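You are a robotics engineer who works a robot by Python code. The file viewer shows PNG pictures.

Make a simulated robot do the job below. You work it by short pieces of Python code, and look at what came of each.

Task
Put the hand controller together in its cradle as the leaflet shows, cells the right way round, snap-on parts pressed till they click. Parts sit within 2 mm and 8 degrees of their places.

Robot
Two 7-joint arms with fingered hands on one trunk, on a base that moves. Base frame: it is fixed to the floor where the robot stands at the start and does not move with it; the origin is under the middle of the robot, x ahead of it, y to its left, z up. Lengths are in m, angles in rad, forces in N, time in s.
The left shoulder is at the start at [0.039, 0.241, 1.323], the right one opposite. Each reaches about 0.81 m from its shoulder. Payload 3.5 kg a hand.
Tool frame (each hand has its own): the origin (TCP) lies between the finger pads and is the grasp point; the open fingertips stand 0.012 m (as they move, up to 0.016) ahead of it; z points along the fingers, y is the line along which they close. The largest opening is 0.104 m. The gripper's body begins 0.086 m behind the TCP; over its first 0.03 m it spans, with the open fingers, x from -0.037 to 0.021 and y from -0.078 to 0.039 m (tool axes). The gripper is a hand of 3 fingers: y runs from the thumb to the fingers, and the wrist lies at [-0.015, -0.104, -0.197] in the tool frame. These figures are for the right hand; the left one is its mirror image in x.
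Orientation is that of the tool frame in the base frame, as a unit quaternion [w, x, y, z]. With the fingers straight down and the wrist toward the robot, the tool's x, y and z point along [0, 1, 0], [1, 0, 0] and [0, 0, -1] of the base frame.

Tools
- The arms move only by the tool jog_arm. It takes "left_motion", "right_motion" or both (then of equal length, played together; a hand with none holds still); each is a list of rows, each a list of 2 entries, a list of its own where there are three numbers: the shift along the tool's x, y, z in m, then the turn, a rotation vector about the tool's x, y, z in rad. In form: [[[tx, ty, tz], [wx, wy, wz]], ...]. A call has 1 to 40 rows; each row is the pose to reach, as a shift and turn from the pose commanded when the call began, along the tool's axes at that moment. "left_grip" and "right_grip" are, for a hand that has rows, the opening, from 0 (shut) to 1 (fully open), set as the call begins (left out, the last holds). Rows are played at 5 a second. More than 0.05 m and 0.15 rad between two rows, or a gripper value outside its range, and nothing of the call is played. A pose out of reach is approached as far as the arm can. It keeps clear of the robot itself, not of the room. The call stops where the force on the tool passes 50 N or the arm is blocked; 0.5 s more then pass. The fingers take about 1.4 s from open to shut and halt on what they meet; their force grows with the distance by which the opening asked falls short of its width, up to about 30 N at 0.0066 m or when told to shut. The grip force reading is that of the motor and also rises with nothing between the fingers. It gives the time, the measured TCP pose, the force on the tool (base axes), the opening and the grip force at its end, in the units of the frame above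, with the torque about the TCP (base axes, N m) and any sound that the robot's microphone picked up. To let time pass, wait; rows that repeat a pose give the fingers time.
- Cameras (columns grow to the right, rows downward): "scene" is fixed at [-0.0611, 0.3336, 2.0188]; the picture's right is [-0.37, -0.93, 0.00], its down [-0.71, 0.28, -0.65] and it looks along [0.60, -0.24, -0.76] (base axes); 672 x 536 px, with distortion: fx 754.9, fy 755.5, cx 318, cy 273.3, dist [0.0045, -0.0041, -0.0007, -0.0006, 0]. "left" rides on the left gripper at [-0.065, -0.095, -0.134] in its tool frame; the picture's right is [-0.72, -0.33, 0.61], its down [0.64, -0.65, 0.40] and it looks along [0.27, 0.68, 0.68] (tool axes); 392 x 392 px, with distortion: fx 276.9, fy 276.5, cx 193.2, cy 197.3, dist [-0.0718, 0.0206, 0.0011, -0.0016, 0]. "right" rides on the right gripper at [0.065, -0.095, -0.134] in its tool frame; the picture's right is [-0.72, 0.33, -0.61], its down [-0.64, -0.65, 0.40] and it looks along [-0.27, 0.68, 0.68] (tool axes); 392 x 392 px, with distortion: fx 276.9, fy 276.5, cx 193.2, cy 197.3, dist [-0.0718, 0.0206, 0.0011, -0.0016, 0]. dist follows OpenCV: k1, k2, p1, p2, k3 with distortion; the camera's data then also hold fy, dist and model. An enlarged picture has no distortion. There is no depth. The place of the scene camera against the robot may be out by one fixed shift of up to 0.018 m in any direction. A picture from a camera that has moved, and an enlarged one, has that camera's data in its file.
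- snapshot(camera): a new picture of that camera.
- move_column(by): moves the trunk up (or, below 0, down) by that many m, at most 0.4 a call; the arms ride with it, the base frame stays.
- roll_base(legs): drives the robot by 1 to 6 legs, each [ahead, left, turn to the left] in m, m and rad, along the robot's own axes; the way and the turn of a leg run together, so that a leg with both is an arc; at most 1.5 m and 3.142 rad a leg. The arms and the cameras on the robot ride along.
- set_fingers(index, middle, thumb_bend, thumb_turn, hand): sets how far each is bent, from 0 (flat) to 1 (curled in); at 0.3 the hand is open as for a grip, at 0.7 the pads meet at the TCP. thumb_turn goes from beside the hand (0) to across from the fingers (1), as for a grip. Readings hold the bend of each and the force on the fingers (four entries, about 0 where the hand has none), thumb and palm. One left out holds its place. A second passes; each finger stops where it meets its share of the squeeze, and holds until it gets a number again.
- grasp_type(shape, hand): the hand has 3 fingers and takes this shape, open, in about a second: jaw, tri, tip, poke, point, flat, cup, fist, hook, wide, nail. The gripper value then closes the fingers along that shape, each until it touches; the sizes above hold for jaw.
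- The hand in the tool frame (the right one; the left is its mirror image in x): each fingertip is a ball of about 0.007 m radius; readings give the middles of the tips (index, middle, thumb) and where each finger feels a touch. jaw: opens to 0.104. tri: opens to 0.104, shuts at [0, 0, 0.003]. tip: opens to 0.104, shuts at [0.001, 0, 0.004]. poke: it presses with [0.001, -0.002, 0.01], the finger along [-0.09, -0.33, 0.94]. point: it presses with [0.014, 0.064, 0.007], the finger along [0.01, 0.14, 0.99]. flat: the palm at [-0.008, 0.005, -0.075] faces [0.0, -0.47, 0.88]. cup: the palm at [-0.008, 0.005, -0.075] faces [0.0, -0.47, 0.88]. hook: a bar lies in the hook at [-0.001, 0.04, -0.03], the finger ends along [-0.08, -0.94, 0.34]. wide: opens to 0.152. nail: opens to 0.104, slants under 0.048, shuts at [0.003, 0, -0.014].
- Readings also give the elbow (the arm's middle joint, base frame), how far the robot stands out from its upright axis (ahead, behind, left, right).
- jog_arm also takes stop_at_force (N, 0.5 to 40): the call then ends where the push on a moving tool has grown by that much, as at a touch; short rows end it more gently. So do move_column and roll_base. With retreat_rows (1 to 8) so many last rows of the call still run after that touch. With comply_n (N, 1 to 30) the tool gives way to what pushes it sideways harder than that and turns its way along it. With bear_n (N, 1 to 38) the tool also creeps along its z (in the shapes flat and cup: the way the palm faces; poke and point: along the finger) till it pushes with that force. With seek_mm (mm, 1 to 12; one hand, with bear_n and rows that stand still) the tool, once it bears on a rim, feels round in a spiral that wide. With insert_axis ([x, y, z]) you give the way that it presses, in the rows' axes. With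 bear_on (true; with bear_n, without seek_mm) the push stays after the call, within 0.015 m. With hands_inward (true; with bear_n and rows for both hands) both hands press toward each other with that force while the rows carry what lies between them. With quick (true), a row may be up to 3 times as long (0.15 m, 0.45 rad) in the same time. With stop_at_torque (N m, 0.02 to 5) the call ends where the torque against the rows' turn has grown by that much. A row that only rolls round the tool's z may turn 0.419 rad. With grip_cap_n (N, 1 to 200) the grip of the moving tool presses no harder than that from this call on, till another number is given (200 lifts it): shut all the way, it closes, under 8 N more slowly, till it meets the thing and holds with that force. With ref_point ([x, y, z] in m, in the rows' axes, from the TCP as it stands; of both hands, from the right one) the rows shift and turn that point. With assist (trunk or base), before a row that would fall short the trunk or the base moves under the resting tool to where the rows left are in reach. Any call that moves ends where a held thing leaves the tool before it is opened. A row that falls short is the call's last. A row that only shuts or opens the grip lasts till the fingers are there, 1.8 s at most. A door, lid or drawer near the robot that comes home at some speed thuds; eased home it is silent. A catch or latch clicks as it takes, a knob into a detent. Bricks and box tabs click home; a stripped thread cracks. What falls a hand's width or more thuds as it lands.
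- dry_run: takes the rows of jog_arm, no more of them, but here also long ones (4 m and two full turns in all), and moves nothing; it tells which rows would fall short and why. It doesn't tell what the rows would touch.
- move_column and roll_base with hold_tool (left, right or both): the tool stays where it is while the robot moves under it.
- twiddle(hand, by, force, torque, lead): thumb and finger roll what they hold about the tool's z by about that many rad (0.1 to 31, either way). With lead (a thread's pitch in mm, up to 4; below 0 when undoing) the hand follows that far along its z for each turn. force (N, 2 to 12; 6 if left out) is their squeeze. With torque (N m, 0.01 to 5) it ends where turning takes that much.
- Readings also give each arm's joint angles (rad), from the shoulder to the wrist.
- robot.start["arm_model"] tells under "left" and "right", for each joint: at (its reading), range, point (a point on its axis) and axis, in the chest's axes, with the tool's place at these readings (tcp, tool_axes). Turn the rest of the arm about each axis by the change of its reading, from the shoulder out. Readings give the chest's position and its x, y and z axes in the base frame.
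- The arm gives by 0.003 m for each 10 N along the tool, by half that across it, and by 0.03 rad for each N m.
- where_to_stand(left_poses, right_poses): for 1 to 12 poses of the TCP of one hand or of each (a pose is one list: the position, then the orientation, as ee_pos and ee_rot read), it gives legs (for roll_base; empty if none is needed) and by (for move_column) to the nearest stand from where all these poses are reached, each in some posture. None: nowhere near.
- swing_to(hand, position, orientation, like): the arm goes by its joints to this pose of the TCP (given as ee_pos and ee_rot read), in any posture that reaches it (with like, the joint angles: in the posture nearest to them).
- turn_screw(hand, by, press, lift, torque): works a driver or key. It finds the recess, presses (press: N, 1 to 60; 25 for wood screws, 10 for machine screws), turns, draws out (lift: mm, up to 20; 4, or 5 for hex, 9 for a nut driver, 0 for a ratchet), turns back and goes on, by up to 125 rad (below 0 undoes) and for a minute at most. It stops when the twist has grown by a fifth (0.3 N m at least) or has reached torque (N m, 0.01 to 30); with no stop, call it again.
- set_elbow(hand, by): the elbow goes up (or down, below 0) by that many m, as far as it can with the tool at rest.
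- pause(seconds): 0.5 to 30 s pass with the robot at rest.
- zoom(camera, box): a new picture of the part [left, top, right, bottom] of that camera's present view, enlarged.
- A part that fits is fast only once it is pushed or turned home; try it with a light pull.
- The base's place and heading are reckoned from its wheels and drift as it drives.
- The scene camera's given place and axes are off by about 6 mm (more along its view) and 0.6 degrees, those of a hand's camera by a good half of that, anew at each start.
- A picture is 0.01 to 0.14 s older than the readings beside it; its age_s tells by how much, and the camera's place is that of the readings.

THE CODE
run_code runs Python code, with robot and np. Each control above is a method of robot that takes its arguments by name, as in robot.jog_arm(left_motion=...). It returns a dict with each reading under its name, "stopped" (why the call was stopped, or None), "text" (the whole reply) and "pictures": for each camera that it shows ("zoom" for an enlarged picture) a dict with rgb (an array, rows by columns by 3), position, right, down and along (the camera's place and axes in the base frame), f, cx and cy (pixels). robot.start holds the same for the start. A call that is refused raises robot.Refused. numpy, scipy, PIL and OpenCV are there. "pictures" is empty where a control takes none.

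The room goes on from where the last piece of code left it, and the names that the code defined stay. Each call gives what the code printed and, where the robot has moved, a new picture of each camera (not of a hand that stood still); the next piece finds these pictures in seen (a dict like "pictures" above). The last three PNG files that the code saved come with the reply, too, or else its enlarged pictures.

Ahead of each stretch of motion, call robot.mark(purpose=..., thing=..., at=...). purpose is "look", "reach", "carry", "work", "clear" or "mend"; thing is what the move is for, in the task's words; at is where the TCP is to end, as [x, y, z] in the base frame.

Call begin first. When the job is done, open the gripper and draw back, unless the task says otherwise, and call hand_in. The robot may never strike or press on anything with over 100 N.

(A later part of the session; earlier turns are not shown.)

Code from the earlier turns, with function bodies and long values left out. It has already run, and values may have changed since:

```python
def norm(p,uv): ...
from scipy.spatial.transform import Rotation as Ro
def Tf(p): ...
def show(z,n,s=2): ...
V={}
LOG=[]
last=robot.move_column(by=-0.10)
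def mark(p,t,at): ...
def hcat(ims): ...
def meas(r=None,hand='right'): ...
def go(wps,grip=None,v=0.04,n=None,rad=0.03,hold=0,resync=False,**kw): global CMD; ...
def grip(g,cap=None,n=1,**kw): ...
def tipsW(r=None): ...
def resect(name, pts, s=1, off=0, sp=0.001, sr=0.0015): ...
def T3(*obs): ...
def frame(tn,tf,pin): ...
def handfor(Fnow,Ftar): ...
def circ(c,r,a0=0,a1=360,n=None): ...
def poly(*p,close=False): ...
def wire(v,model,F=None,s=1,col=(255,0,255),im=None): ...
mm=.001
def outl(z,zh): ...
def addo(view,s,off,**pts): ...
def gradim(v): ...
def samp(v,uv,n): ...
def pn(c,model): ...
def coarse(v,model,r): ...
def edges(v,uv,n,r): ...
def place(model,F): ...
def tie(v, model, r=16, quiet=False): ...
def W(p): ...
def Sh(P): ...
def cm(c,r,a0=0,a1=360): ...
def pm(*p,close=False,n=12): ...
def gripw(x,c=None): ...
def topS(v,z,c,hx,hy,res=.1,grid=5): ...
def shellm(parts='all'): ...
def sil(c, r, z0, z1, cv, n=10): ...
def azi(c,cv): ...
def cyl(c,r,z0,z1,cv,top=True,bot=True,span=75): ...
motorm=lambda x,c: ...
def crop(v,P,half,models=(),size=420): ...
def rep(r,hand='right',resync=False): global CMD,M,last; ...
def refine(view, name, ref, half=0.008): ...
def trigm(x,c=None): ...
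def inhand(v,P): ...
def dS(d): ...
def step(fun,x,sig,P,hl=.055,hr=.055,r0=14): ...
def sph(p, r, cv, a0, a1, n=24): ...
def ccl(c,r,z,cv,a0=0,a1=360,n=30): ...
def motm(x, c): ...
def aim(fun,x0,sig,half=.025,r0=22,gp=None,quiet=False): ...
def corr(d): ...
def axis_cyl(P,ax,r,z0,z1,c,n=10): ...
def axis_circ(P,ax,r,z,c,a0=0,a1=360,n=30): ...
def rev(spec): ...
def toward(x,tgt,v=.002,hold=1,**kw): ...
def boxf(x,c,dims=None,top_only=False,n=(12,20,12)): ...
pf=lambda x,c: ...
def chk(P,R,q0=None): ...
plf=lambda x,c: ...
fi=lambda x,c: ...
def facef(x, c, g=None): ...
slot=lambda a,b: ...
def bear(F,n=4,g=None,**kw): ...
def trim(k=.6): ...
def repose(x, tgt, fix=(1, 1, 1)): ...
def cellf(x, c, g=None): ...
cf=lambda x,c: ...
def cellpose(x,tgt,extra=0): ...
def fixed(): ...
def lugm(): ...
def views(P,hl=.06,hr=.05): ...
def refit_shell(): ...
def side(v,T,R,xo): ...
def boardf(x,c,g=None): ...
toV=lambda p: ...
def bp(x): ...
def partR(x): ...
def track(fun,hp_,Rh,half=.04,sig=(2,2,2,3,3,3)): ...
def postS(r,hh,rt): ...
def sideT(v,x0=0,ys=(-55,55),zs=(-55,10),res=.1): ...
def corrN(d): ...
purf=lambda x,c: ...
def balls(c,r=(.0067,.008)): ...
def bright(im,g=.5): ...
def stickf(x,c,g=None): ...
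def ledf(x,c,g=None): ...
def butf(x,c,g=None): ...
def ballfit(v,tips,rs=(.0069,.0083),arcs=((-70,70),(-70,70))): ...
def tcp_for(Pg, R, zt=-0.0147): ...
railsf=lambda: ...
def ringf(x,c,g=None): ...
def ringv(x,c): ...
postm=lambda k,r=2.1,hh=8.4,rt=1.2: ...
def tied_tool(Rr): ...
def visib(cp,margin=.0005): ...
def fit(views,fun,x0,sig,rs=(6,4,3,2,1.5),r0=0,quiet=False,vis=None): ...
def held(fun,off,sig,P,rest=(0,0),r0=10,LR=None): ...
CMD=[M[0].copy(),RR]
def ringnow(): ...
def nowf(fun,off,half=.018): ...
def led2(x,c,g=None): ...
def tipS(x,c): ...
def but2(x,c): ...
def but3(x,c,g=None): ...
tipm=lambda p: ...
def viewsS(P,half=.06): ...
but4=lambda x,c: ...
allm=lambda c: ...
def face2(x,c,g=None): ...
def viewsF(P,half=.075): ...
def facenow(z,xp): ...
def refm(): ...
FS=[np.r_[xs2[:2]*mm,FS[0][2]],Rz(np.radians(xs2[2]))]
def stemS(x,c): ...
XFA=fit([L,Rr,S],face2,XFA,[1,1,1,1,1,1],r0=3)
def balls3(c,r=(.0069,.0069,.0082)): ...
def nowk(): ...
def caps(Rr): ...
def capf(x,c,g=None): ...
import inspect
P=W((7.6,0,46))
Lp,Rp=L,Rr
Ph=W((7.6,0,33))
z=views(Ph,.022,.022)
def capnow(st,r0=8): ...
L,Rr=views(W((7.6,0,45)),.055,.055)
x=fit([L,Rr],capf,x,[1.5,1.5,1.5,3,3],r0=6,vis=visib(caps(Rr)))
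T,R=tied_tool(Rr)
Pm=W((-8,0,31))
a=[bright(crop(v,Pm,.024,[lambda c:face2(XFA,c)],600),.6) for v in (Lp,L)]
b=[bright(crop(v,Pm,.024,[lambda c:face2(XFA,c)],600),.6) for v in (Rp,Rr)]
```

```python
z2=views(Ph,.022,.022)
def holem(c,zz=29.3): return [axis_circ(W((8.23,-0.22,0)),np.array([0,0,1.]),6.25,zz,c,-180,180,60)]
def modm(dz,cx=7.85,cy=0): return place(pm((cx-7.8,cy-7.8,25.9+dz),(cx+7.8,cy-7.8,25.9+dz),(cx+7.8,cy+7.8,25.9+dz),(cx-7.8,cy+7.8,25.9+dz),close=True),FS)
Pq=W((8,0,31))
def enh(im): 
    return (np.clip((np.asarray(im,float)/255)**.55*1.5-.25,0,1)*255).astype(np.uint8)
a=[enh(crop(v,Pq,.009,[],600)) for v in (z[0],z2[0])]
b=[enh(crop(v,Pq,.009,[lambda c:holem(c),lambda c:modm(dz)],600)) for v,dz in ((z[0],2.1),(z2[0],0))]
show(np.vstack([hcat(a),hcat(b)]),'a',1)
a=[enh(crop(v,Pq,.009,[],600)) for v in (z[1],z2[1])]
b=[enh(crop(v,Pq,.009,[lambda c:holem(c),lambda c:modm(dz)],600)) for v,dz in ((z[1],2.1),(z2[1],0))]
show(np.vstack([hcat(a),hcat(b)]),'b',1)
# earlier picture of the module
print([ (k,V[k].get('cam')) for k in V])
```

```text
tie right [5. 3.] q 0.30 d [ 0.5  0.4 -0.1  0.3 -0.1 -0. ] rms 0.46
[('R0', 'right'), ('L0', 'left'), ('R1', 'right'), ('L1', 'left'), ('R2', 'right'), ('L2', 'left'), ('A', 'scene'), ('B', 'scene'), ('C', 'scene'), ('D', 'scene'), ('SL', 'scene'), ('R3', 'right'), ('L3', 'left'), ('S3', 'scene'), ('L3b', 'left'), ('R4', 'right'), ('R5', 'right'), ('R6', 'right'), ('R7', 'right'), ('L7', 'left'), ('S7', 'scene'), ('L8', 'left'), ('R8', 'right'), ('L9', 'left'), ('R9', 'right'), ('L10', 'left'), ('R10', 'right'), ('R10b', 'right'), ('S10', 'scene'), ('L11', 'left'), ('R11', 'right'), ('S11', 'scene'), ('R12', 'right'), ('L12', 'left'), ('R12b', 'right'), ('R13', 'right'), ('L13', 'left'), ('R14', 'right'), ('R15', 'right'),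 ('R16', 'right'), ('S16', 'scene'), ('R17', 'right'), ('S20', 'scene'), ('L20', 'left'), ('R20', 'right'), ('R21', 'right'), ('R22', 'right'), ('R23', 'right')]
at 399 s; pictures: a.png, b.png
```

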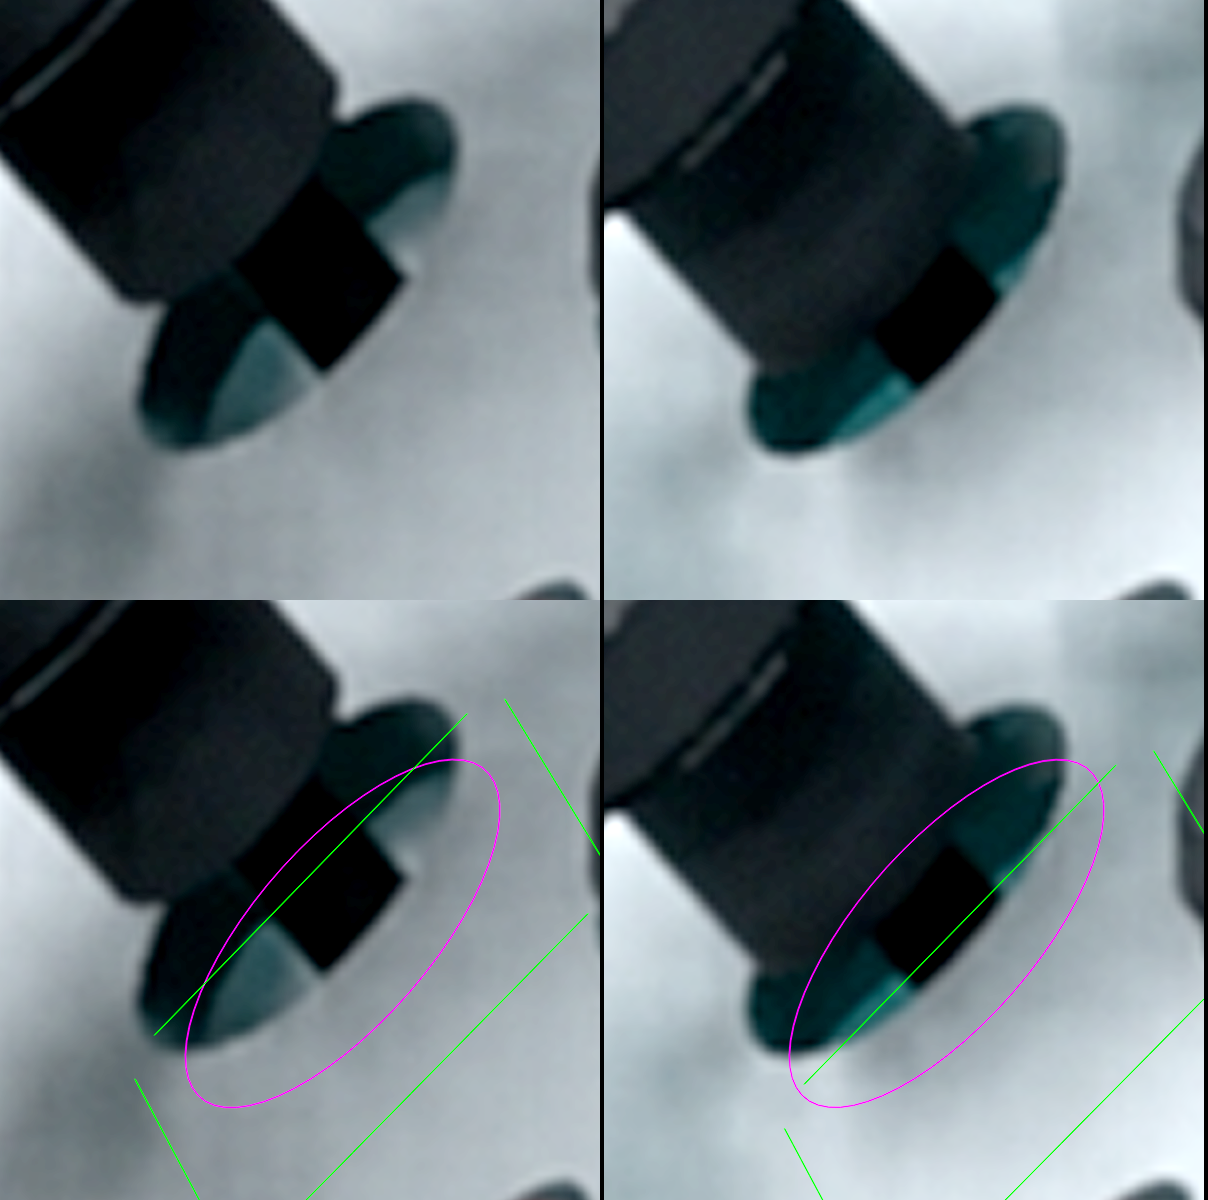

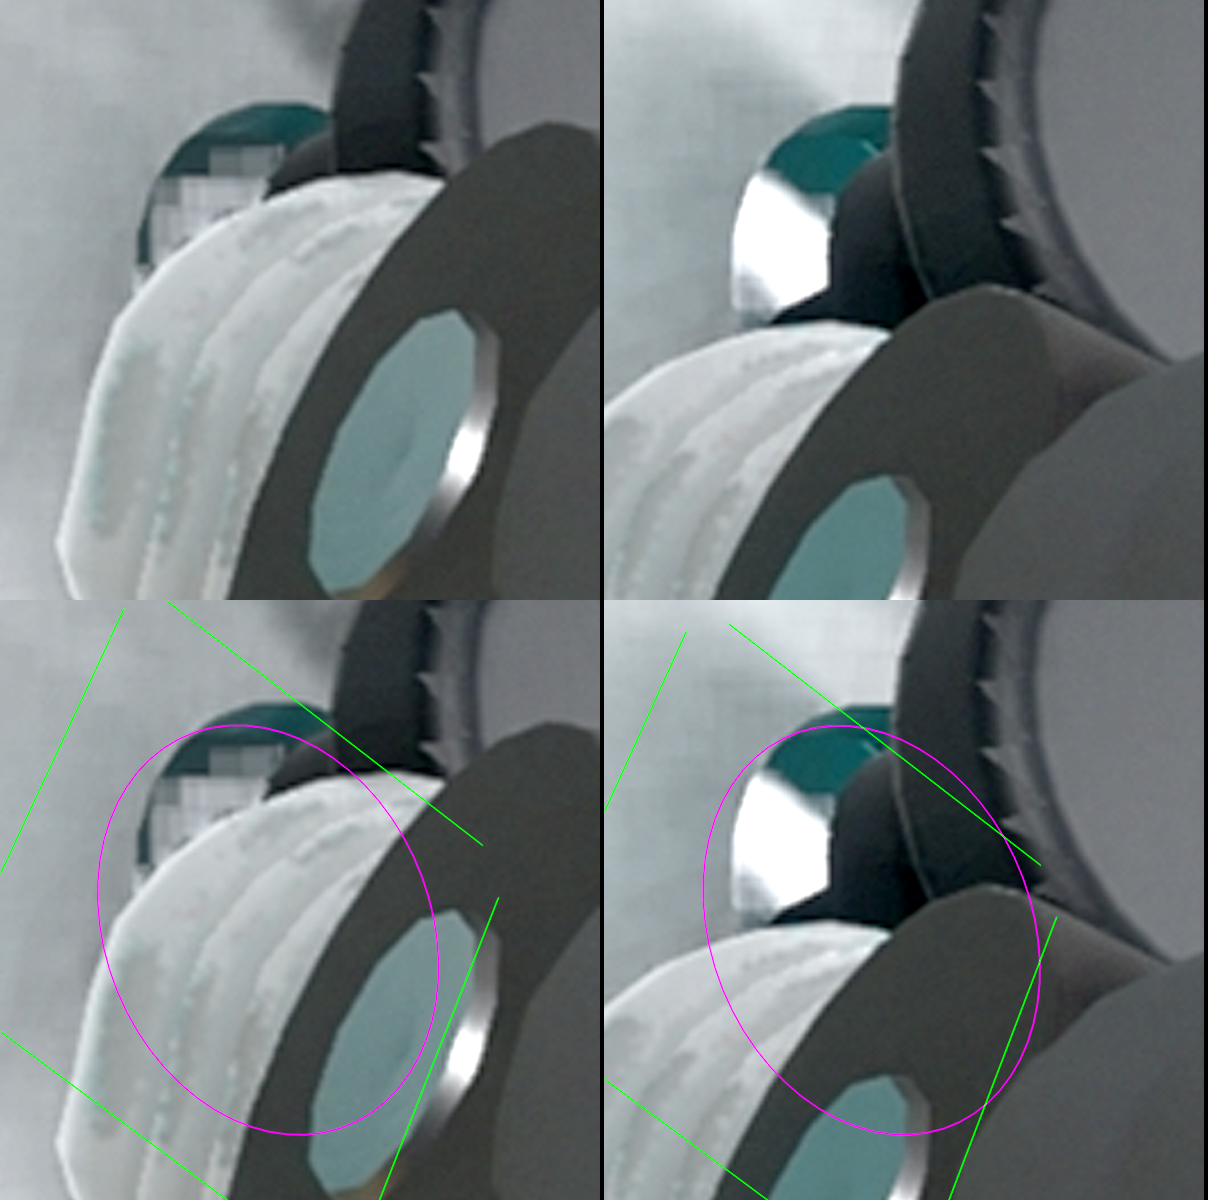

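```python
for i in list(range(107,113))+list(range(118,124))+list(range(190,len(LOG))):
    r=LOG[i];P_,R_,_=meas(r,'right')
    print(i,r['t'],Sh(P_).round(1),'inst',np.round(Tf(r['right_wrist_force']),1),'mean',np.round(Tf(r['right_mean force']),1) if 'right_mean force' in r else None,'tq',np.round(Tf(r['right_wrist_torque']),2),r['right_finger forces'],[l for l in r['text'].split('\n') if 'heard' in l],r['stopped'])
```

```text
107 201.2 [10.9 -8.  22.2] inst [ 0.1 -0.4  1.6] mean None tq [ 0.02  0.02 -0.01] [3.9, 0.0, 0.0, 0.1, 4.8, 0.1] [] None
108 202.8 [10.8 -8.  22.1] inst [-0.1 -0.8  0.2] mean [-0.   0.   0.2] tq [0.01 0.02 0.  ] [0.0, 0.0, 0.1, 0.1, 0.0, 0.0] [] None
109 204.4 [18.1 -8.3 46.3] inst [-0.4  0.4 -0.5] mean None tq [ 0.04  0.   -0.02] [0.0, 0.0, 0.1, 0.1, 0.0, 0.1] [] None
110 205.9 [ 10.7 -20.1  29.9] inst [ 0.5 -0.4  0.2] mean None tq [ 0.01 -0.    0.  ] [0.0, 0.1, 0.0, 0.0, 0.0, 0.1] [] None
111 207.1 [ 11.5 -19.8  27.6] inst [-1.1  0.2  1.1] mean [-0.  -0.1  0.9] tq [ 0.01 -0.03 -0.01] [1.2, 0.0, 0.0, 0.0, 0.1, 0.0] ['heard: snap'] None
112 208.3 [ 11.  -19.8  27.2] inst [ 0.7 -0.6  6.6] mean [-0.2 -0.5  4.4] tq [ 0.05 -0.13  0.02] [7.1, 0.1, 0.0, 0.0, 0.0, 0.0] [] None
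118 222.1 [ 9.2  1.8 29.9] inst [-0.3 -0.4  0.3] mean None tq [-0.01 -0.02 -0.01] [4.0, 0.1, 0.0, 0.0, 4.0, 0.0] [] None
119 222.8 [10.1  2.4 30. ] inst [ 0.3  0.9 -1. ] mean None tq [-0.02  0.02 -0.03] [4.1, 0.0, 0.1, 0.0, 4.1, 0.0] [] None
120 223.4 [ 9.6  3.  28.5] inst [ 0.6 -0.1  0.5] mean None tq [-0.01  0.   -0.03] [4.1, 0.1, 0.1, 0.0, 4.4, 0.1] [] None
121 224.7 [ 9.8  3.2 27.2] inst [-0.7 -0.7  3.7] mean [-0.  -0.2  2.5] tq [-0.02  0.02 -0.01] [4.8, 0.1, 0.0, 0.0, 9.5, 0.0] ['heard: snap'] None
122 227.0 [ 9.2  2.5 28.2] inst [-0.5 -0.4  5.5] mean [ 0.5 -0.1  4.4] tq [-0.01  0.12 -0.01] [0.0, 0.0, 0.0, 0.0, 4.6, 0.1] [] None
123 228.9 [22.7  2.2 51.1] inst [ 0.  -0.7  0. ] mean None tq [ 0.01 -0.    0.03] [0.1, 0.1, 0.0, 0.0, 0.0, 0.0] [] None
190 349.3 [ 1.1  0.9 52.8] inst [ 0.5 -1.1  0.2] mean None tq [-0.   -0.01  0.  ] [3.6, 2.9, 0.0, 0.0, 6.1, 0.1] [] None
191 350.9 [ 1.5  0.2 40.1] inst [ 0.7 -0.1 -0.7] mean None tq [-0.   -0.01  0.02] [3.6, 2.8, 0.0, 0.0, 6.1, 0.0] [] None
192 352.2 [ 0.8 -0.2 36.7] inst [-0.1  0.3 -0.8] mean None tq [-0.03  0.03  0.04] [3.7, 3.2, 0.0, 0.0, 6.4, 0.0] [] None
193 353.4 [ 0.8 -0.3 35.3] inst [ 0.3 -1.3 -1.2] mean None tq [-0.03 -0.02 -0.02] [3.7, 3.1, 0.0, 0.1, 6.1, 0.0] [] None
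194 354.0 [ 1.1  0.3 35. ] inst [-0.6 -1.1 -0.2] mean None tq [-0.    0.01  0.01] [3.7, 2.8, 0.1, 0.1, 6.1, 0.0] [] None
195 355.4 [ 1.3  0.3 33.1] inst [-0.2 -0.7  5.9] mean [-0.4 -0.7  4.3] tq [0.02 0.02 0.  ] [3.5, 3.1, 0.1, 0.1, 7.0, 0.0] ['heard: snap'] None
196 356.7 [ 1.3  0.4 33.5] inst [ 1.3 -0.1  0.1] mean None tq [ 0.01  0.   -0.06] [4.0, 2.9, 0.1, 0.0, 6.5, 0.0] [] None
197 358.0 [ 1.3  0.6 33.9] inst [ 0.8  0.6 -0.5] mean [ 0.   0.1 -1. ] tq [ 0.03 -0.   -0.03] [4.1, 2.9, 0.0, 0.1, 6.3, 0.0] [] None
198 359.0 [ 1.3  0.2 33.6] inst [0.6 1.7 1.9] mean None tq [-0.01 -0.    0.  ] [4.3, 3.2, 0.0, 0.0, 6.1, 0.0] [] None
199 360.4 [ 1.8 -0.3 32.3] inst [ 0.   0.5 -0.5] mean [0.7 0.7 0.9] tq [-0.    0.02 -0.01] [0.0, 0.0, 0.1, 0.0, 0.0, 0.0] [] None
200 362.2 [22.2  0.3 60.8] inst [-0.6 -0.4 -0.6] mean None tq [ 0.01  0.   -0.01] [0.0, 0.0, 0.0, 0.0, 0.0, 0.1] [] None
201 365.2 [288.1  23.4  33. ] inst [0.5 0.1 0.3] mean None tq [0.03 0.02 0.  ] [0.1, 0.1, 0.0, 0.0, 0.1, 0.0] [] None
202 366.9 [287.6  24.   18.9] inst [0.3 0.3 0.1] mean None tq [ 0.   -0.02  0.04] [0.1, 0.1, 0.0, 0.0, 0.0, 0.0] [] None
203 368.8 [287.8  24.3  18.8] inst [-0.2 -0.2  0.2] mean [ 0.1 -0.1  0.5] tq [ 0.02 -0.01 -0.02] [1.5, 1.8, 0.1, 0.1, 3.4, 0.0] [] None
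204 370.4 [287.6  24.3  32.1] inst [ 1.2 -0.1  1.3] mean None tq [-0.05 -0.01 -0.01] [1.5, 1.8, 0.1, 0.0, 3.4, 0.0] [] None
205 374.2 [ 5.  -1.1 55.9] inst [0.2 0.2 0. ] mean None tq [-0.02  0.01  0.  ] [3.0, 3.3, 0.1, 0.0, 5.3, 0.0] [] None
206 375.8 [ 7.   0.2 49.1] inst [0.3 0.3 0.5] mean None tq [-0.01 -0.    0.02] [3.0, 3.2, 0.1, 0.0, 5.2, 0.0] [] None
207 377.1 [ 6.8  0.2 47.6] inst [ 0.5 -0.2  1.3] mean None tq [-0.02 -0.    0.03] [3.1, 3.2, 0.1, 0.0, 5.1, 0.1] [] None
208 378.1 [ 6.7  0.3 44.8] inst [-0.1 -0.8  4.6] mean [ 0.1 -0.   1.8] tq [-0.    0.02  0.04] [3.1, 3.7, 0.0, 0.1, 6.2, 0.0] [] None
209 379.1 [ 6.3  0.1 44.7] inst [-0.  -0.1  5.8] mean [-0.8 -0.3  5.2] tq [-0.    0.02  0.  ] [5.7, 5.6, 0.0, 0.1, 11.9, 0.1] [] None
210 381.4 [ 6.3  0.1 45.2] inst [ 0.4 -0.2  0.5] mean [-0.  -0.2  0.4] tq [-0.03 -0.01  0.01] [0.1, 0.1, 0.0, 0.1, 0.0, 0.1] ['heard: snap'] None
211 383.2 [ 7.9 15.  55.5] inst [-0.8  0.  -0.1] mean None tq [ 0.03 -0.03 -0.01] [0.0, 0.0, 0.0, 0.0, 0.0, 0.1] [] None
212 384.8 [ 7.7 15.  54.3] inst [0.4 0.1 9.2] mean [-0.5 -0.3  7.1] tq [0.03 0.16 0.01] [0.0, 0.0, 0.0, 0.0, 9.3, 0.0] ['heard: pop'] None
213 386.7 [ 7.4 15.1 54.9] inst [ 0.2 -1.3 -0.2] mean None tq [-0.04  0.01  0.03] [0.0, 0.1, 0.0, 0.1, 0.1, 0.0] [] None
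214 388.6 [ 5.7 -0.2 47.2] inst [-0.6 -0.5  0.1] mean None tq [-0.01  0.03 -0.01] [0.0, 0.0, 0.0, 0.1, 0.0, 0.1] [] None
215 390.4 [ 5.7 -0.1 47.1] inst [ 0.4 -0.4  0.1] mean [0.2 0.1 0. ] tq [-0.03  0.03  0.  ] [2.0, 3.2, 0.0, 0.0, 4.4, 0.1] [] None
216 391.9 [ 5.7 -0.1 49.7] inst [-0.4 -0.5 -0.9] mean None tq [ 0.05 -0.01  0.02] [1.8, 3.3, 0.1, 0.0, 4.2, 0.1] [] None
217 393.4 [ 6.2  0.6 47.4] inst [-0.9  0.2  2.2] mean None tq [ 0.02 -0.01 -0.01] [2.4, 3.8, 0.0, 0.1, 5.2, 0.0] [] None
218 394.4 [ 6.   0.4 46.5] inst [-0.3 -0.3  2.9] mean [0.3 0.2 2.3] tq [-0.02  0.01  0.02] [2.8, 4.9, 0.0, 0.0, 6.1, 0.0] [] None
219 395.4 [ 5.7  0.5 46.1] inst [ 0.3 -0.3  3.8] mean [0.  0.2 3.7] tq [-0.03  0.    0.  ] [2.8, 5.1, 0.1, 0.0, 6.4, 0.1] [] None
220 396.7 [ 5.8  0.7 46.3] inst [0.5 0.4 5.7] mean [ 0.  -0.   4.8] tq [-0.02 -0.   -0.04] [2.8, 5.2, 0.0, 0.0, 6.9, 0.1] [] None
221 399.1 [ 6.2  0.8 44.7] inst [-0.   0.2 -0.4] mean None tq [-0.04 -0.01 -0.04] [0.0, 0.1, 0.0, 0.1, 0.1, 0.0] [] None
at 399 s; pictures: none, as the robot has not moved
```

```python
mark('mend','stick module',(0.674,-0.0745,0.925))
d=CMD[1]@np.array([-.0003,-.0013,-.0036])
go([(CMD[0]+d,CMD[1])],n=2,hold=1)
L,Rr=views(W((7.6,0,45)),.055,.055)
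T,R=tied_tool(Rr);print('in hand',(R.T@(x[:3]*mm-T)*1000).round(2))
```

```text
t 399.8 meas [674.1, -75.2, 921.9] [-0.1, -3.3, 0.1] cmd [673.1, -74.1, 924.7] F [0.3, -0.5, -1.2] open 0.0226 grip 0.0 [0.1, 0.0, 0.0, 0.0, 0.0, 0.0]
   tips [[6.7, 18.7, 3.9], [-11.1, 18.7, 4.1], [-0.7, -19.5, 3.0]] touch [] q [1.56, 0.11, -1.82, 1.81, 0.71, -1.56, 1.91]
tie right [ 7. -1.] q 0.39 d [-0.3  0.5 -0.3 -0.1 -0.4 -0.1] rms 0.50
in hand [-2.07 -0.66 14.71]
at 400 s; pictures: scene, right, 2993_zoom.png, 2994_zoom.png, 2995_zoom.png
```

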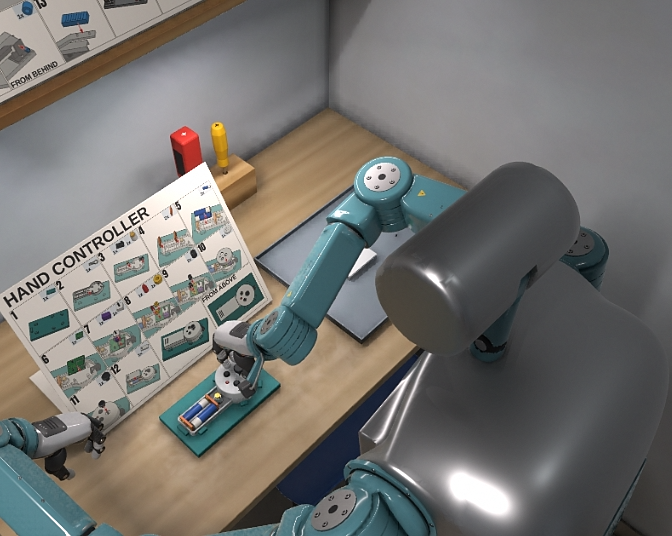

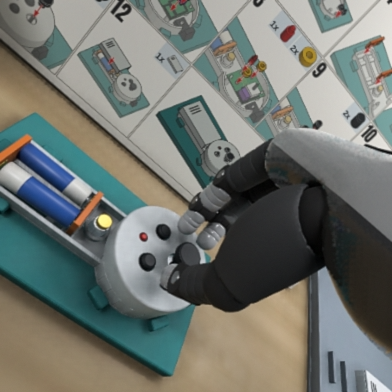

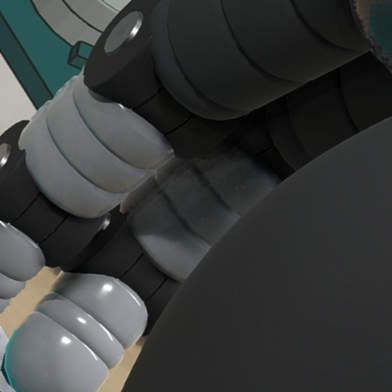

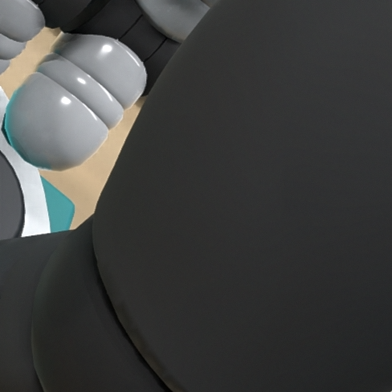

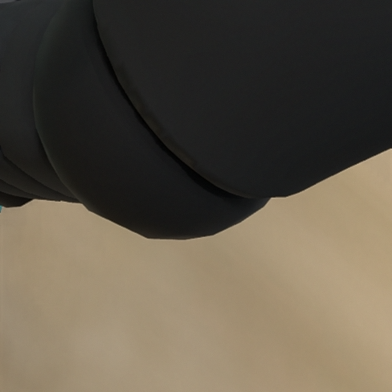

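```python
go([(CMD[0],CMD[1])],grip=0,n=2,hold=3,grip_cap_n=6)
z0=M[0][2]
go([(CMD[0]+[0,0,.004],CMD[1])],n=5,hold=3,stop_at_force=2.0)
print('rise',(M[0][2]-z0)*1000,last['stopped'])
x=capnow((8.3,0,34.5),10)
z=views(Ph,.022,.022)
show(hcat([enh(crop(z[0],Pq,.009,[],600)),enh(crop(z[0],Pq,.009,[lambda c:holem(c,28.7),lambda c:modm(0.2,8.3)],600))]),'b',1)
```

```text
t 401.4 meas [674.2, -75.3, 921.8] [-0.2, -3.2, 0.1] cmd [673.1, -74.1, 924.7] F [-0.0, 0.1, 0.4] open 0.0078 grip 6.1 [4.2, 3.6, 0.0, 0.0, 6.4, 0.0]
   tips [[6.2, 10.3, 4.3], [-10.9, 13.8, 4.3], [0.3, -11.7, 3.6]] touch [[2.2, 7.1, 4.2], [-8.3, 8.9, 4.0], [-1.8, -7.6, 3.8]] q [1.56, 0.11, -1.82, 1.81, 0.71, -1.56, 1.91]
t 403.2 meas [673.8, -74.3, 925.6] [-0.2, -3.2, 0.1] cmd [673.1, -74.1, 928.7] F [-0.2, 0.0, -0.8] open 0.0083 grip 4.3 [2.8, 2.7, 0.0, 0.1, 4.4, 0.0]
   tips [[6.2, 10.3, 4.3], [-10.9, 13.8, 4.3], [-0.6, -13.1, 3.3]] touch [[2.5, 7.6, 3.2], [-7.9, 9.7, 3.9], [-1.4, -7.5, 3.4]] q [1.57, 0.11, -1.81, 1.81, 0.72, -1.57, 1.91]
rise 3.7541437527425225 None
tie left [-2. -4.] q 0.62 d [ 0.3 -0.3 -0.1  3.1 -0.2  1.1] rms 0.49
tie right [6. 0.] q 0.63 d [-0.6  0.9 -0.9  4.8 -1.2 -4.9] rms 0.46
tie scene [-1. -1.] q 0.78 d [ 0.4 -0.2 -1.2  0.2 -0.  -0.3] rms 0.54
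fit [674.66 -76.78 908.69  -0.09  -0.32] +- [0.1  0.27 0.12 1.15 0.74] w [0.29, 0.09]
[ 8.4724  0.4353 35.0878]
tie right [11. -3.] q 0.30 d [-0.4  1.  -1.1  1.   0.7 -0.6] rms 0.49
at 403 s; pictures: scene, right, a.png, b.png
```

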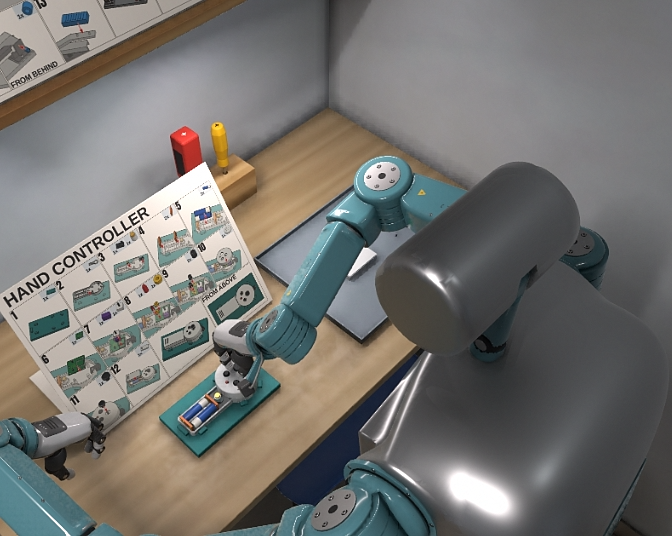

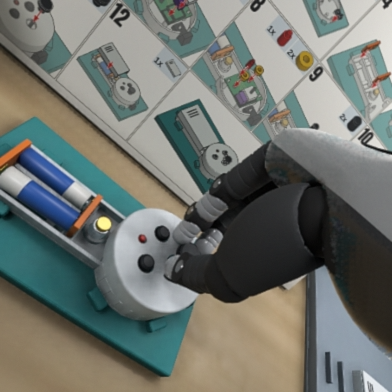

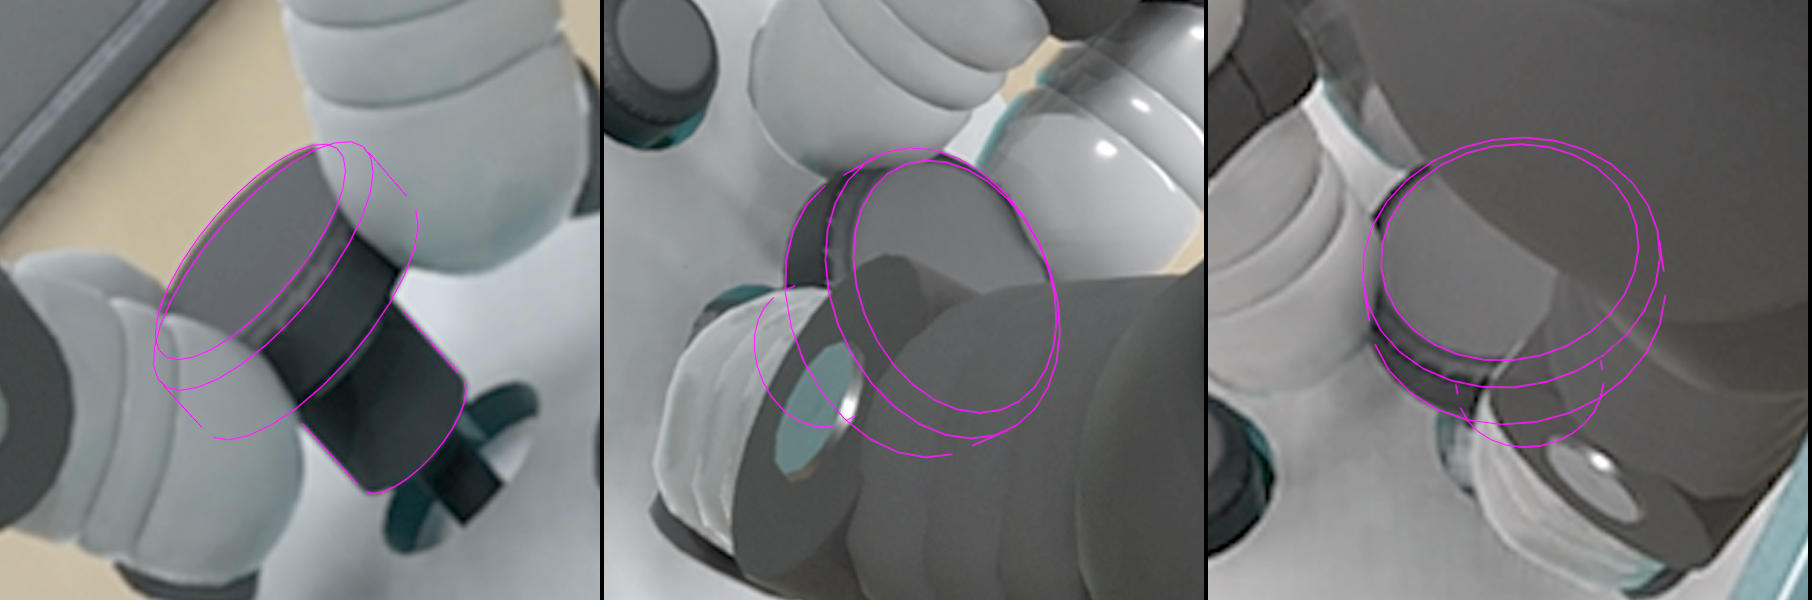

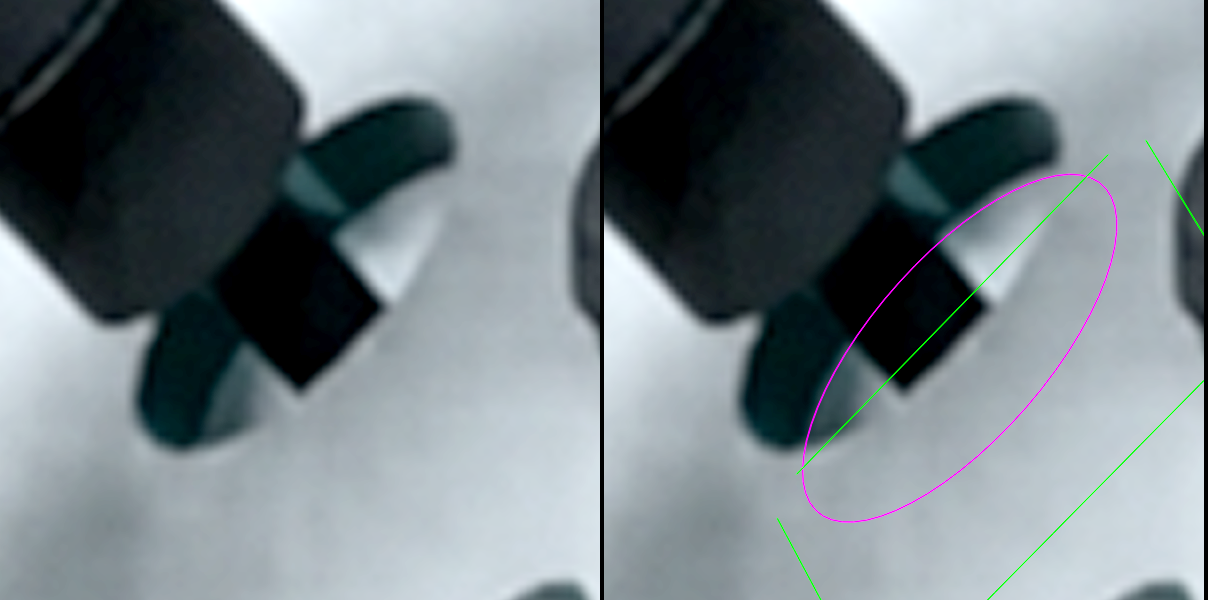

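```python
d=dS((4.0,-0.3,0))
go([(CMD[0]+d+[0,0,-.0002],CMD[1])],n=4,hold=2,stop_at_force=2.5)
print(last['stopped'])
x=capnow((12,0.2,35),10)
```

```text
t 404.6 meas [673.0, -77.1, 925.8] [-0.2, -3.3, 0.1] cmd [672.9, -78.1, 928.5] F [0.3, 1.1, -0.5] open 0.0083 grip 4.1 [3.2, 2.4, 0.0, 0.1, 4.4, 0.1]
   tips [[6.2, 10.3, 4.3], [-10.9, 13.8, 4.3], [1.2, -12.7, 3.2]] touch [[2.1, 6.8, 4.8], [-8.2, 8.8, 5.1], [-0.6, -6.9, 4.5]] q [1.57, 0.12, -1.81, 1.83, 0.72, -1.57, 1.91]
None
tie left [-2. -4.] q 0.65 d [ 0.4 -0.7 -0.1  4.  -0.   1. ] rms 0.52
tie right [ 8. -2.] q 0.63 d [ 0.  -0.5 -1.2  2.7 -0.5 -3.7] rms 0.46
tie scene [ 0. -2.] q 0.77 d [ 0.3  0.2 -1.1  0.2 -0.  -0.3] rms 0.53
fit [674.09 -79.14 908.06   1.12  -2.54] +- [0.11 0.3  0.13 1.39 0.8 ] w [0.26, 0.07]
[10.8308 -0.1433 34.4645]
at 405 s; pictures: scene, right, a.png
```

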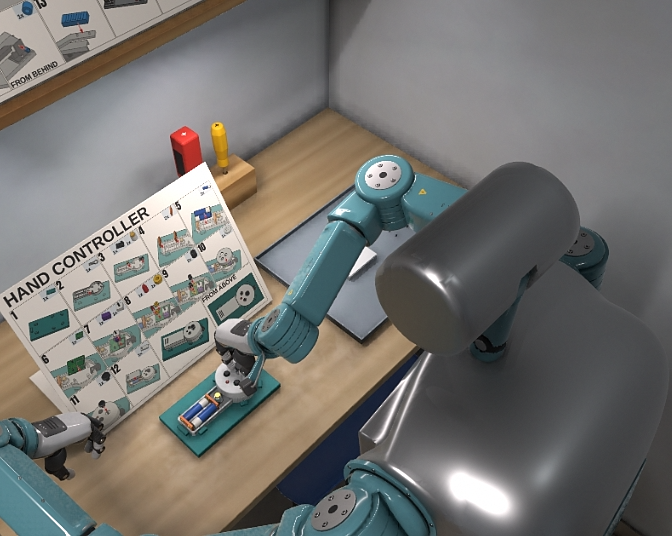

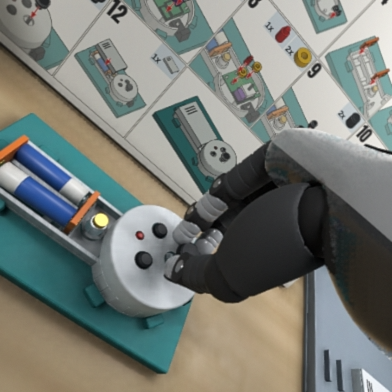

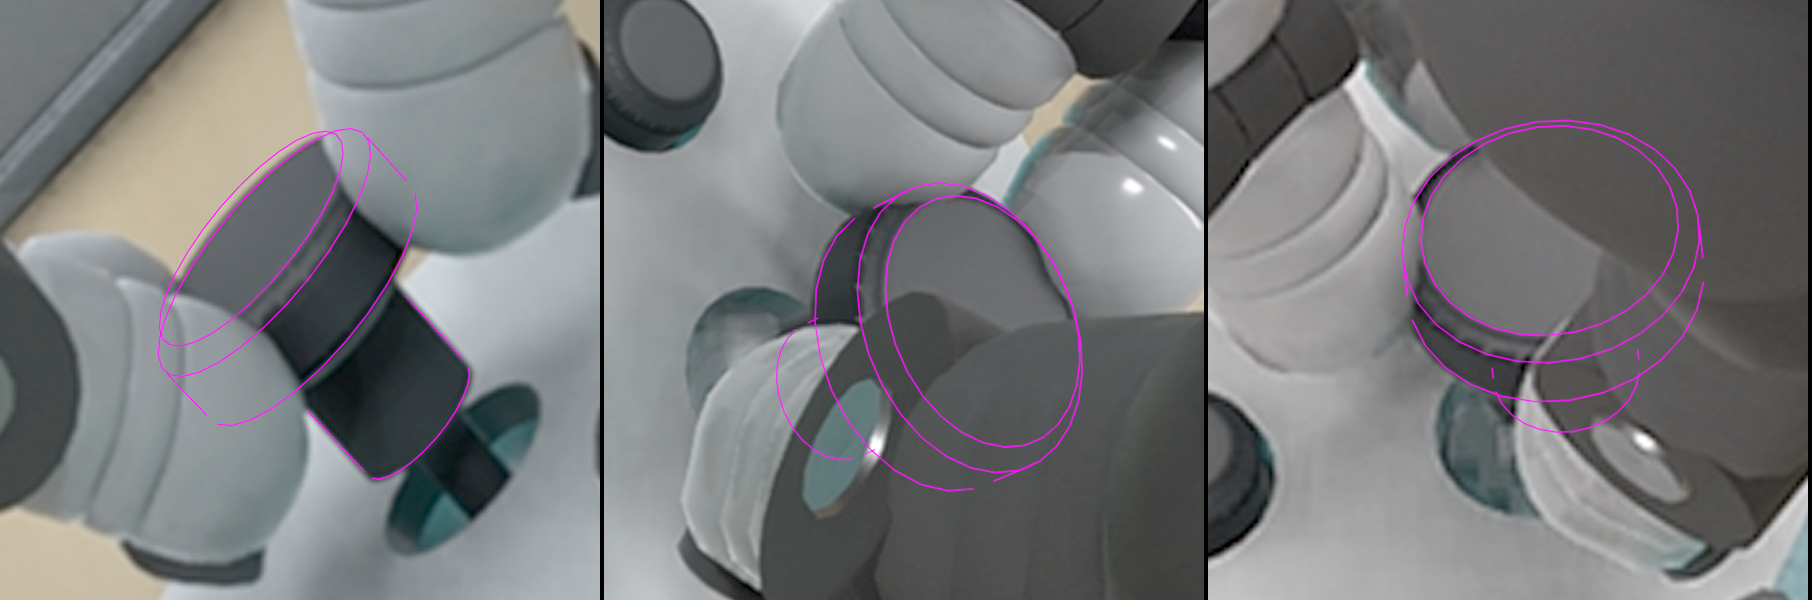

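```python
d=dS((1.7,0.2,0))
go([(CMD[0]+d,CMD[1])],n=2,hold=2,stop_at_force=2.0)
print(last['stopped'])
x=capnow((12.2,0.,34.7),8)
```

```text
t 405.9 meas [673.3, -79.3, 925.5] [-0.2, -3.2, 0.2] cmd [673.1, -79.8, 928.5] F [-0.1, 1.3, -0.4] open 0.007 grip 4.5 [2.3, 1.9, 0.0, 0.1, 4.3, 0.1]
   tips [[6.9, 9.4, 4.2], [-10.9, 13.8, 4.3], [0.0, -13.1, 4.6]] touch [[2.3, 7.1, 5.5], [-7.4, 8.7, 4.9], [-0.9, -6.6, 3.8]] q [1.57, 0.13, -1.81, 1.83, 0.72, -1.57, 1.91]
None
tie left [-2. -4.] q 0.65 d [ 0.3 -0.5 -0.   3.7 -0.4  0.8] rms 0.51
tie right [ 8. -1.] q 0.62 d [ 1.   0.4 -1.8  3.1 -1.6 -3.8] rms 0.44
tie scene [ 1. -2.] q 0.79 d [ 0.5  0.2 -1.4  0.2 -0.  -0.3] rms 0.53
fit [674.44 -79.64 907.53  -0.    -2.68] +- [0.11 0.11 0.1  1.15 0.52] w [0.24, 0.15]
[11.3255  0.2008 33.9294]
at 406 s; pictures: scene, a.png
```

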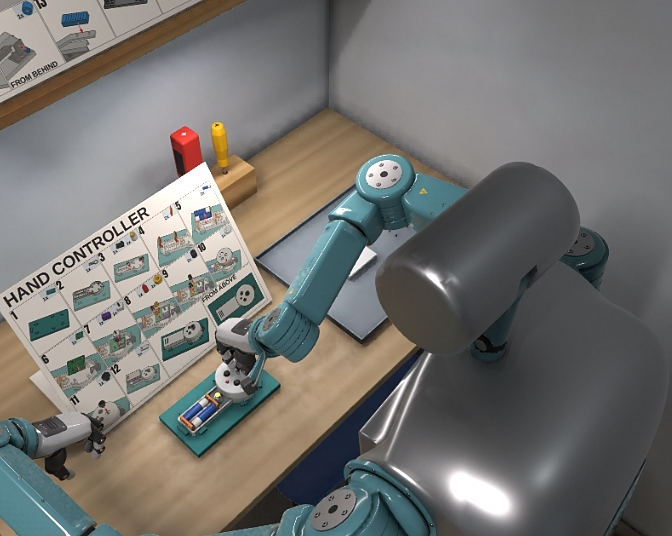

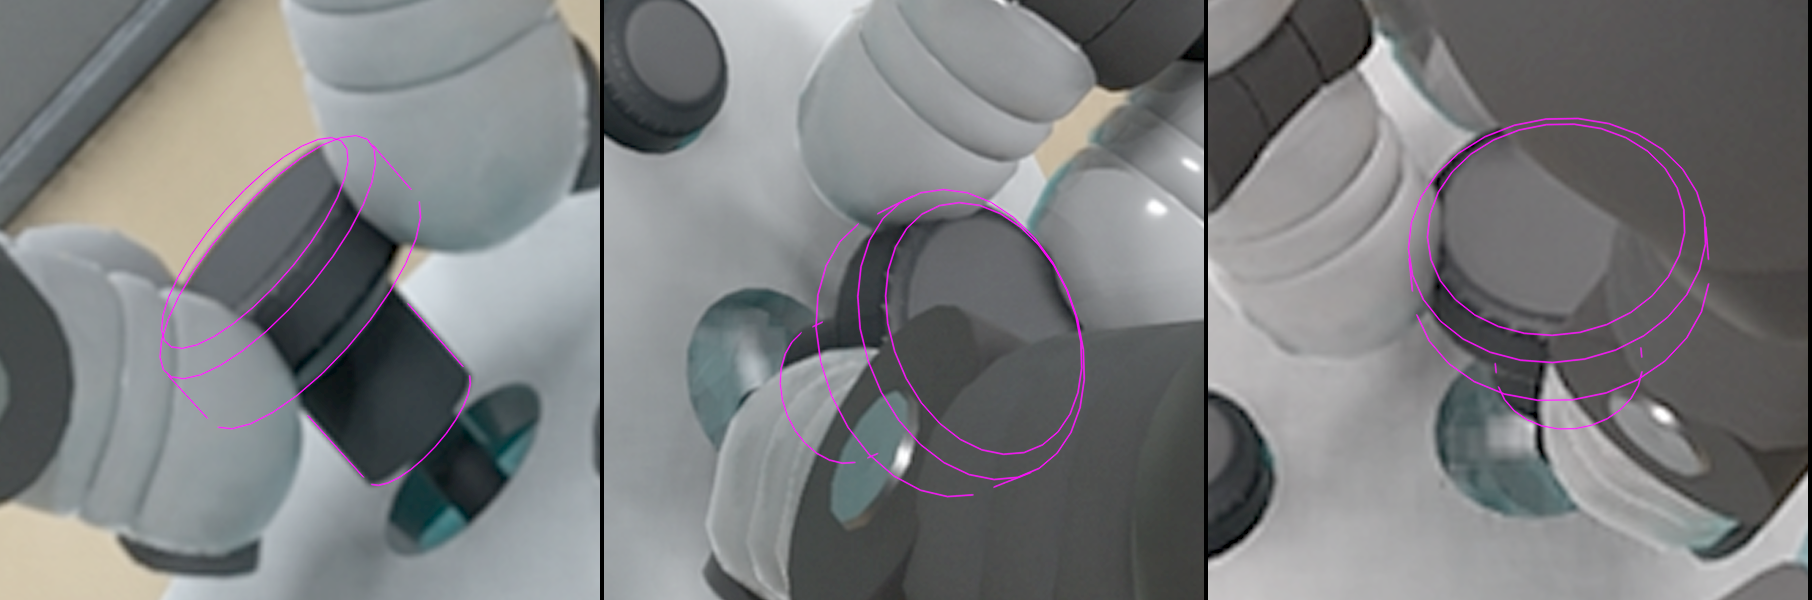

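```python
def capnow(st,r0=8,lean=(0,0),useS=True):
    global Lc,Rc_,Sc
    L,Rr,S=viewsF(W((7.6,0,42)));Lc,Rc_,Sc=L,Rr,S
    x1=fit([L,Rr]+([S] if useS else []),capf,np.r_[W(st)*1000,lean],[1.5,1.5,1.5,5,5],r0=r0,vis=visib(caps(Rr)))
    ax=Ro.from_rotvec(np.radians([x1[3],x1[4],0])).apply([0,0,1])
    print('cap',Sh(x1[:3]*mm).round(2),'module foot',Sh((x1[:3]-16*ax)*mm).round(2),'rim',Sh((x1[:3]+11.6*ax)*mm).round(2))
    show(hcat([bright(crop(v,P,.018,[lambda c:capf(x1,c)],600),.6) for v in (L,Rr,S)]),'a',1)
    return x1
x=capnow((11.2,0.2,34.2),4,(8,-2))
```

```text
tie left [-2. -4.] q 0.65 d [ 0.3 -0.6  0.   3.9 -0.4  0.8] rms 0.50
tie right [ 8. -1.] q 0.63 d [ 1.   0.4 -1.8  3.1 -1.6 -3.8] rms 0.44
tie scene [ 1. -2.] q 0.80 d [ 0.5  0.2 -1.4  0.2 -0.  -0.3] rms 0.53
fit [674.18 -79.4  907.46   4.71  -3.67] +- [0.12 0.11 0.12 1.28 0.61] w [0.18, 0.12, 0.12]
cap [11.09 -0.06 33.86] module foot [ 9.78  0.97 17.95] rim [12.04 -0.8  45.4 ]
at 406 s; pictures: a.png
```

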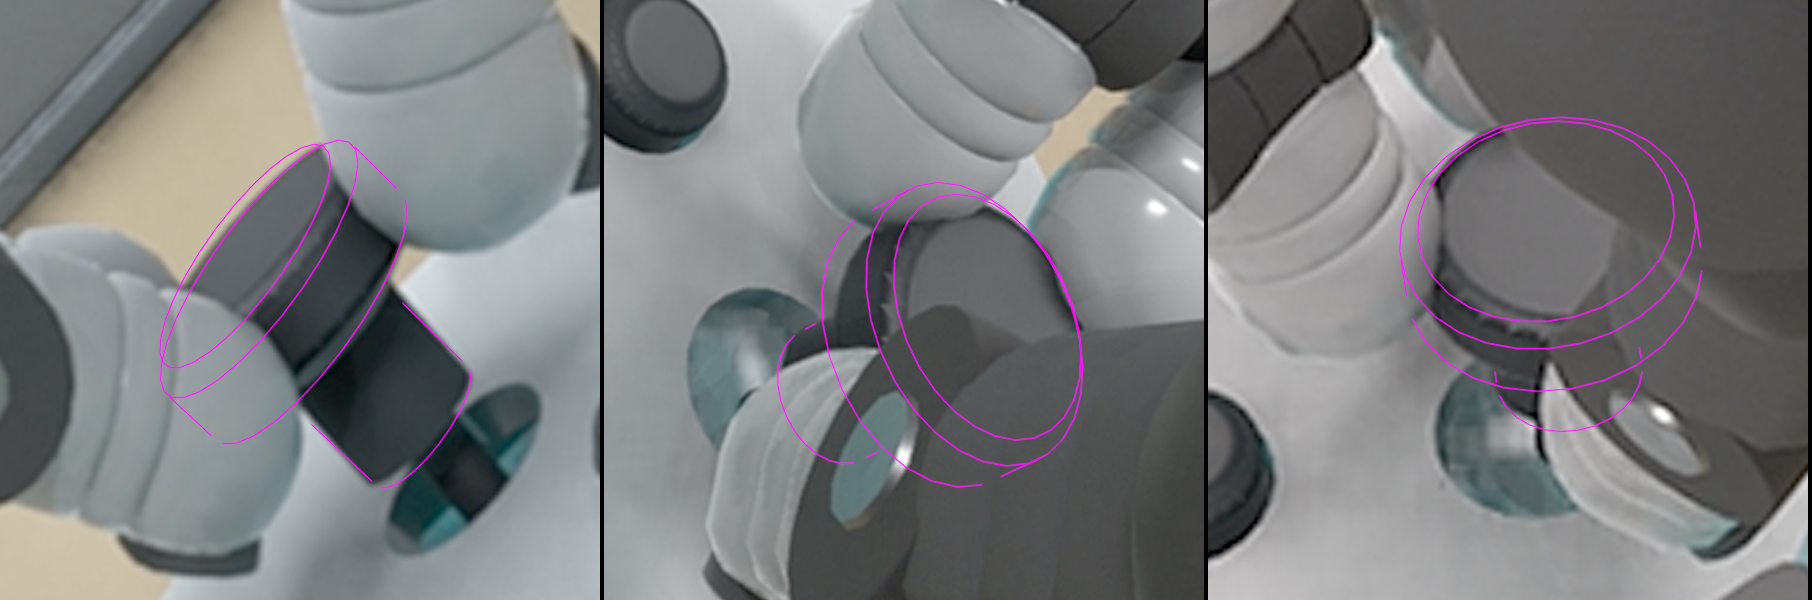

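```python
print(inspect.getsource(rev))
def capnow(st,r0=8,lean=(0,0),useS=True,new=True):
    global Lc,Rc_,Sc
    if new: Lc,Rc_,Sc=viewsF(W((7.6,0,42)))
    L,Rr,S=Lc,Rc_,Sc
    x1=fit([L,Rr]+([S] if useS else []),capf,np.r_[W(st)*1000,lean],[1.5,1.5,1.5,5,5],r0=r0,vis=visib(caps(Rr)))
    ax=norm(np.array([np.radians(x1[3]),np.radians(x1[4]),1]))
    print('cap',Sh(x1[:3]*mm).round(2),'module foot',Sh((x1[:3]-16*ax)*mm).round(2),'rim',Sh((x1[:3]+11.6*ax)*mm).round(2))
    show(hcat([bright(crop(v,P,.018,[lambda c:capf(x1,c)],600),.6) for v in (L,Rr,S)]),'a',1)
    return x1
x=capnow((11.5,0.2,34.2),4,(0,-9),new=False)
```

```text
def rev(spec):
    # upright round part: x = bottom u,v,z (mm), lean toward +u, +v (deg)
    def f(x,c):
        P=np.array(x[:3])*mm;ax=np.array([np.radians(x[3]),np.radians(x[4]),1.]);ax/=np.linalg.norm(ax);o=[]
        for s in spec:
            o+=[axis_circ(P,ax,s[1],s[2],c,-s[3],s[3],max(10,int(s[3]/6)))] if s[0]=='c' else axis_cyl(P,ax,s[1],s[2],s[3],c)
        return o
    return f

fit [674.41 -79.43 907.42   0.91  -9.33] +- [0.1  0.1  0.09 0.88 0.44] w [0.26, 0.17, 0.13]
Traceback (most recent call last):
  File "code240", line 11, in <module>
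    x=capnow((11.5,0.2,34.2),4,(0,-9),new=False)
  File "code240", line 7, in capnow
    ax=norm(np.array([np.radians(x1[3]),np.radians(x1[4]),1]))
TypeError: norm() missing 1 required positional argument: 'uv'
at 406 s; pictures: none, as the robot has not moved
```

```python
def capnow(st,r0=8,lean=(0,0),useS=True,new=True):
    global Lc,Rc_,Sc
    if new: Lc,Rc_,Sc=viewsF(W((7.6,0,42)))
    L,Rr,S=Lc,Rc_,Sc
    x1=fit([L,Rr]+([S] if useS else []),capf,np.r_[W(st)*1000,lean],[1.5,1.5,1.5,5,5],r0=r0,vis=visib(caps(Rr)))
    ax=np.array([np.radians(x1[3]),np.radians(x1[4]),1]);ax/=np.linalg.norm(ax)
    print('cap',Sh(x1[:3]*mm).round(2),'module foot',Sh((x1[:3]-16*ax)*mm).round(2),'rim',Sh((x1[:3]+11.6*ax)*mm).round(2))
    show(hcat([bright(crop(v,P,.018,[lambda c:capf(x1,c)],600),.6) for v in (L,Rr,S)]),'a',1)
    return x1
x=capnow((11.2,0.2,33.9),3,(0.5,-9.5),new=False)
```

```text
fit [674.41 -79.42 907.43   1.01  -9.34] +- [0.1  0.1  0.09 0.91 0.44] w [0.26, 0.18, 0.12]
cap [11.11  0.17 33.83] module foot [ 8.54 -0.1  18.04] rim [12.98  0.36 45.28]
at 406 s; pictures: a.png
```

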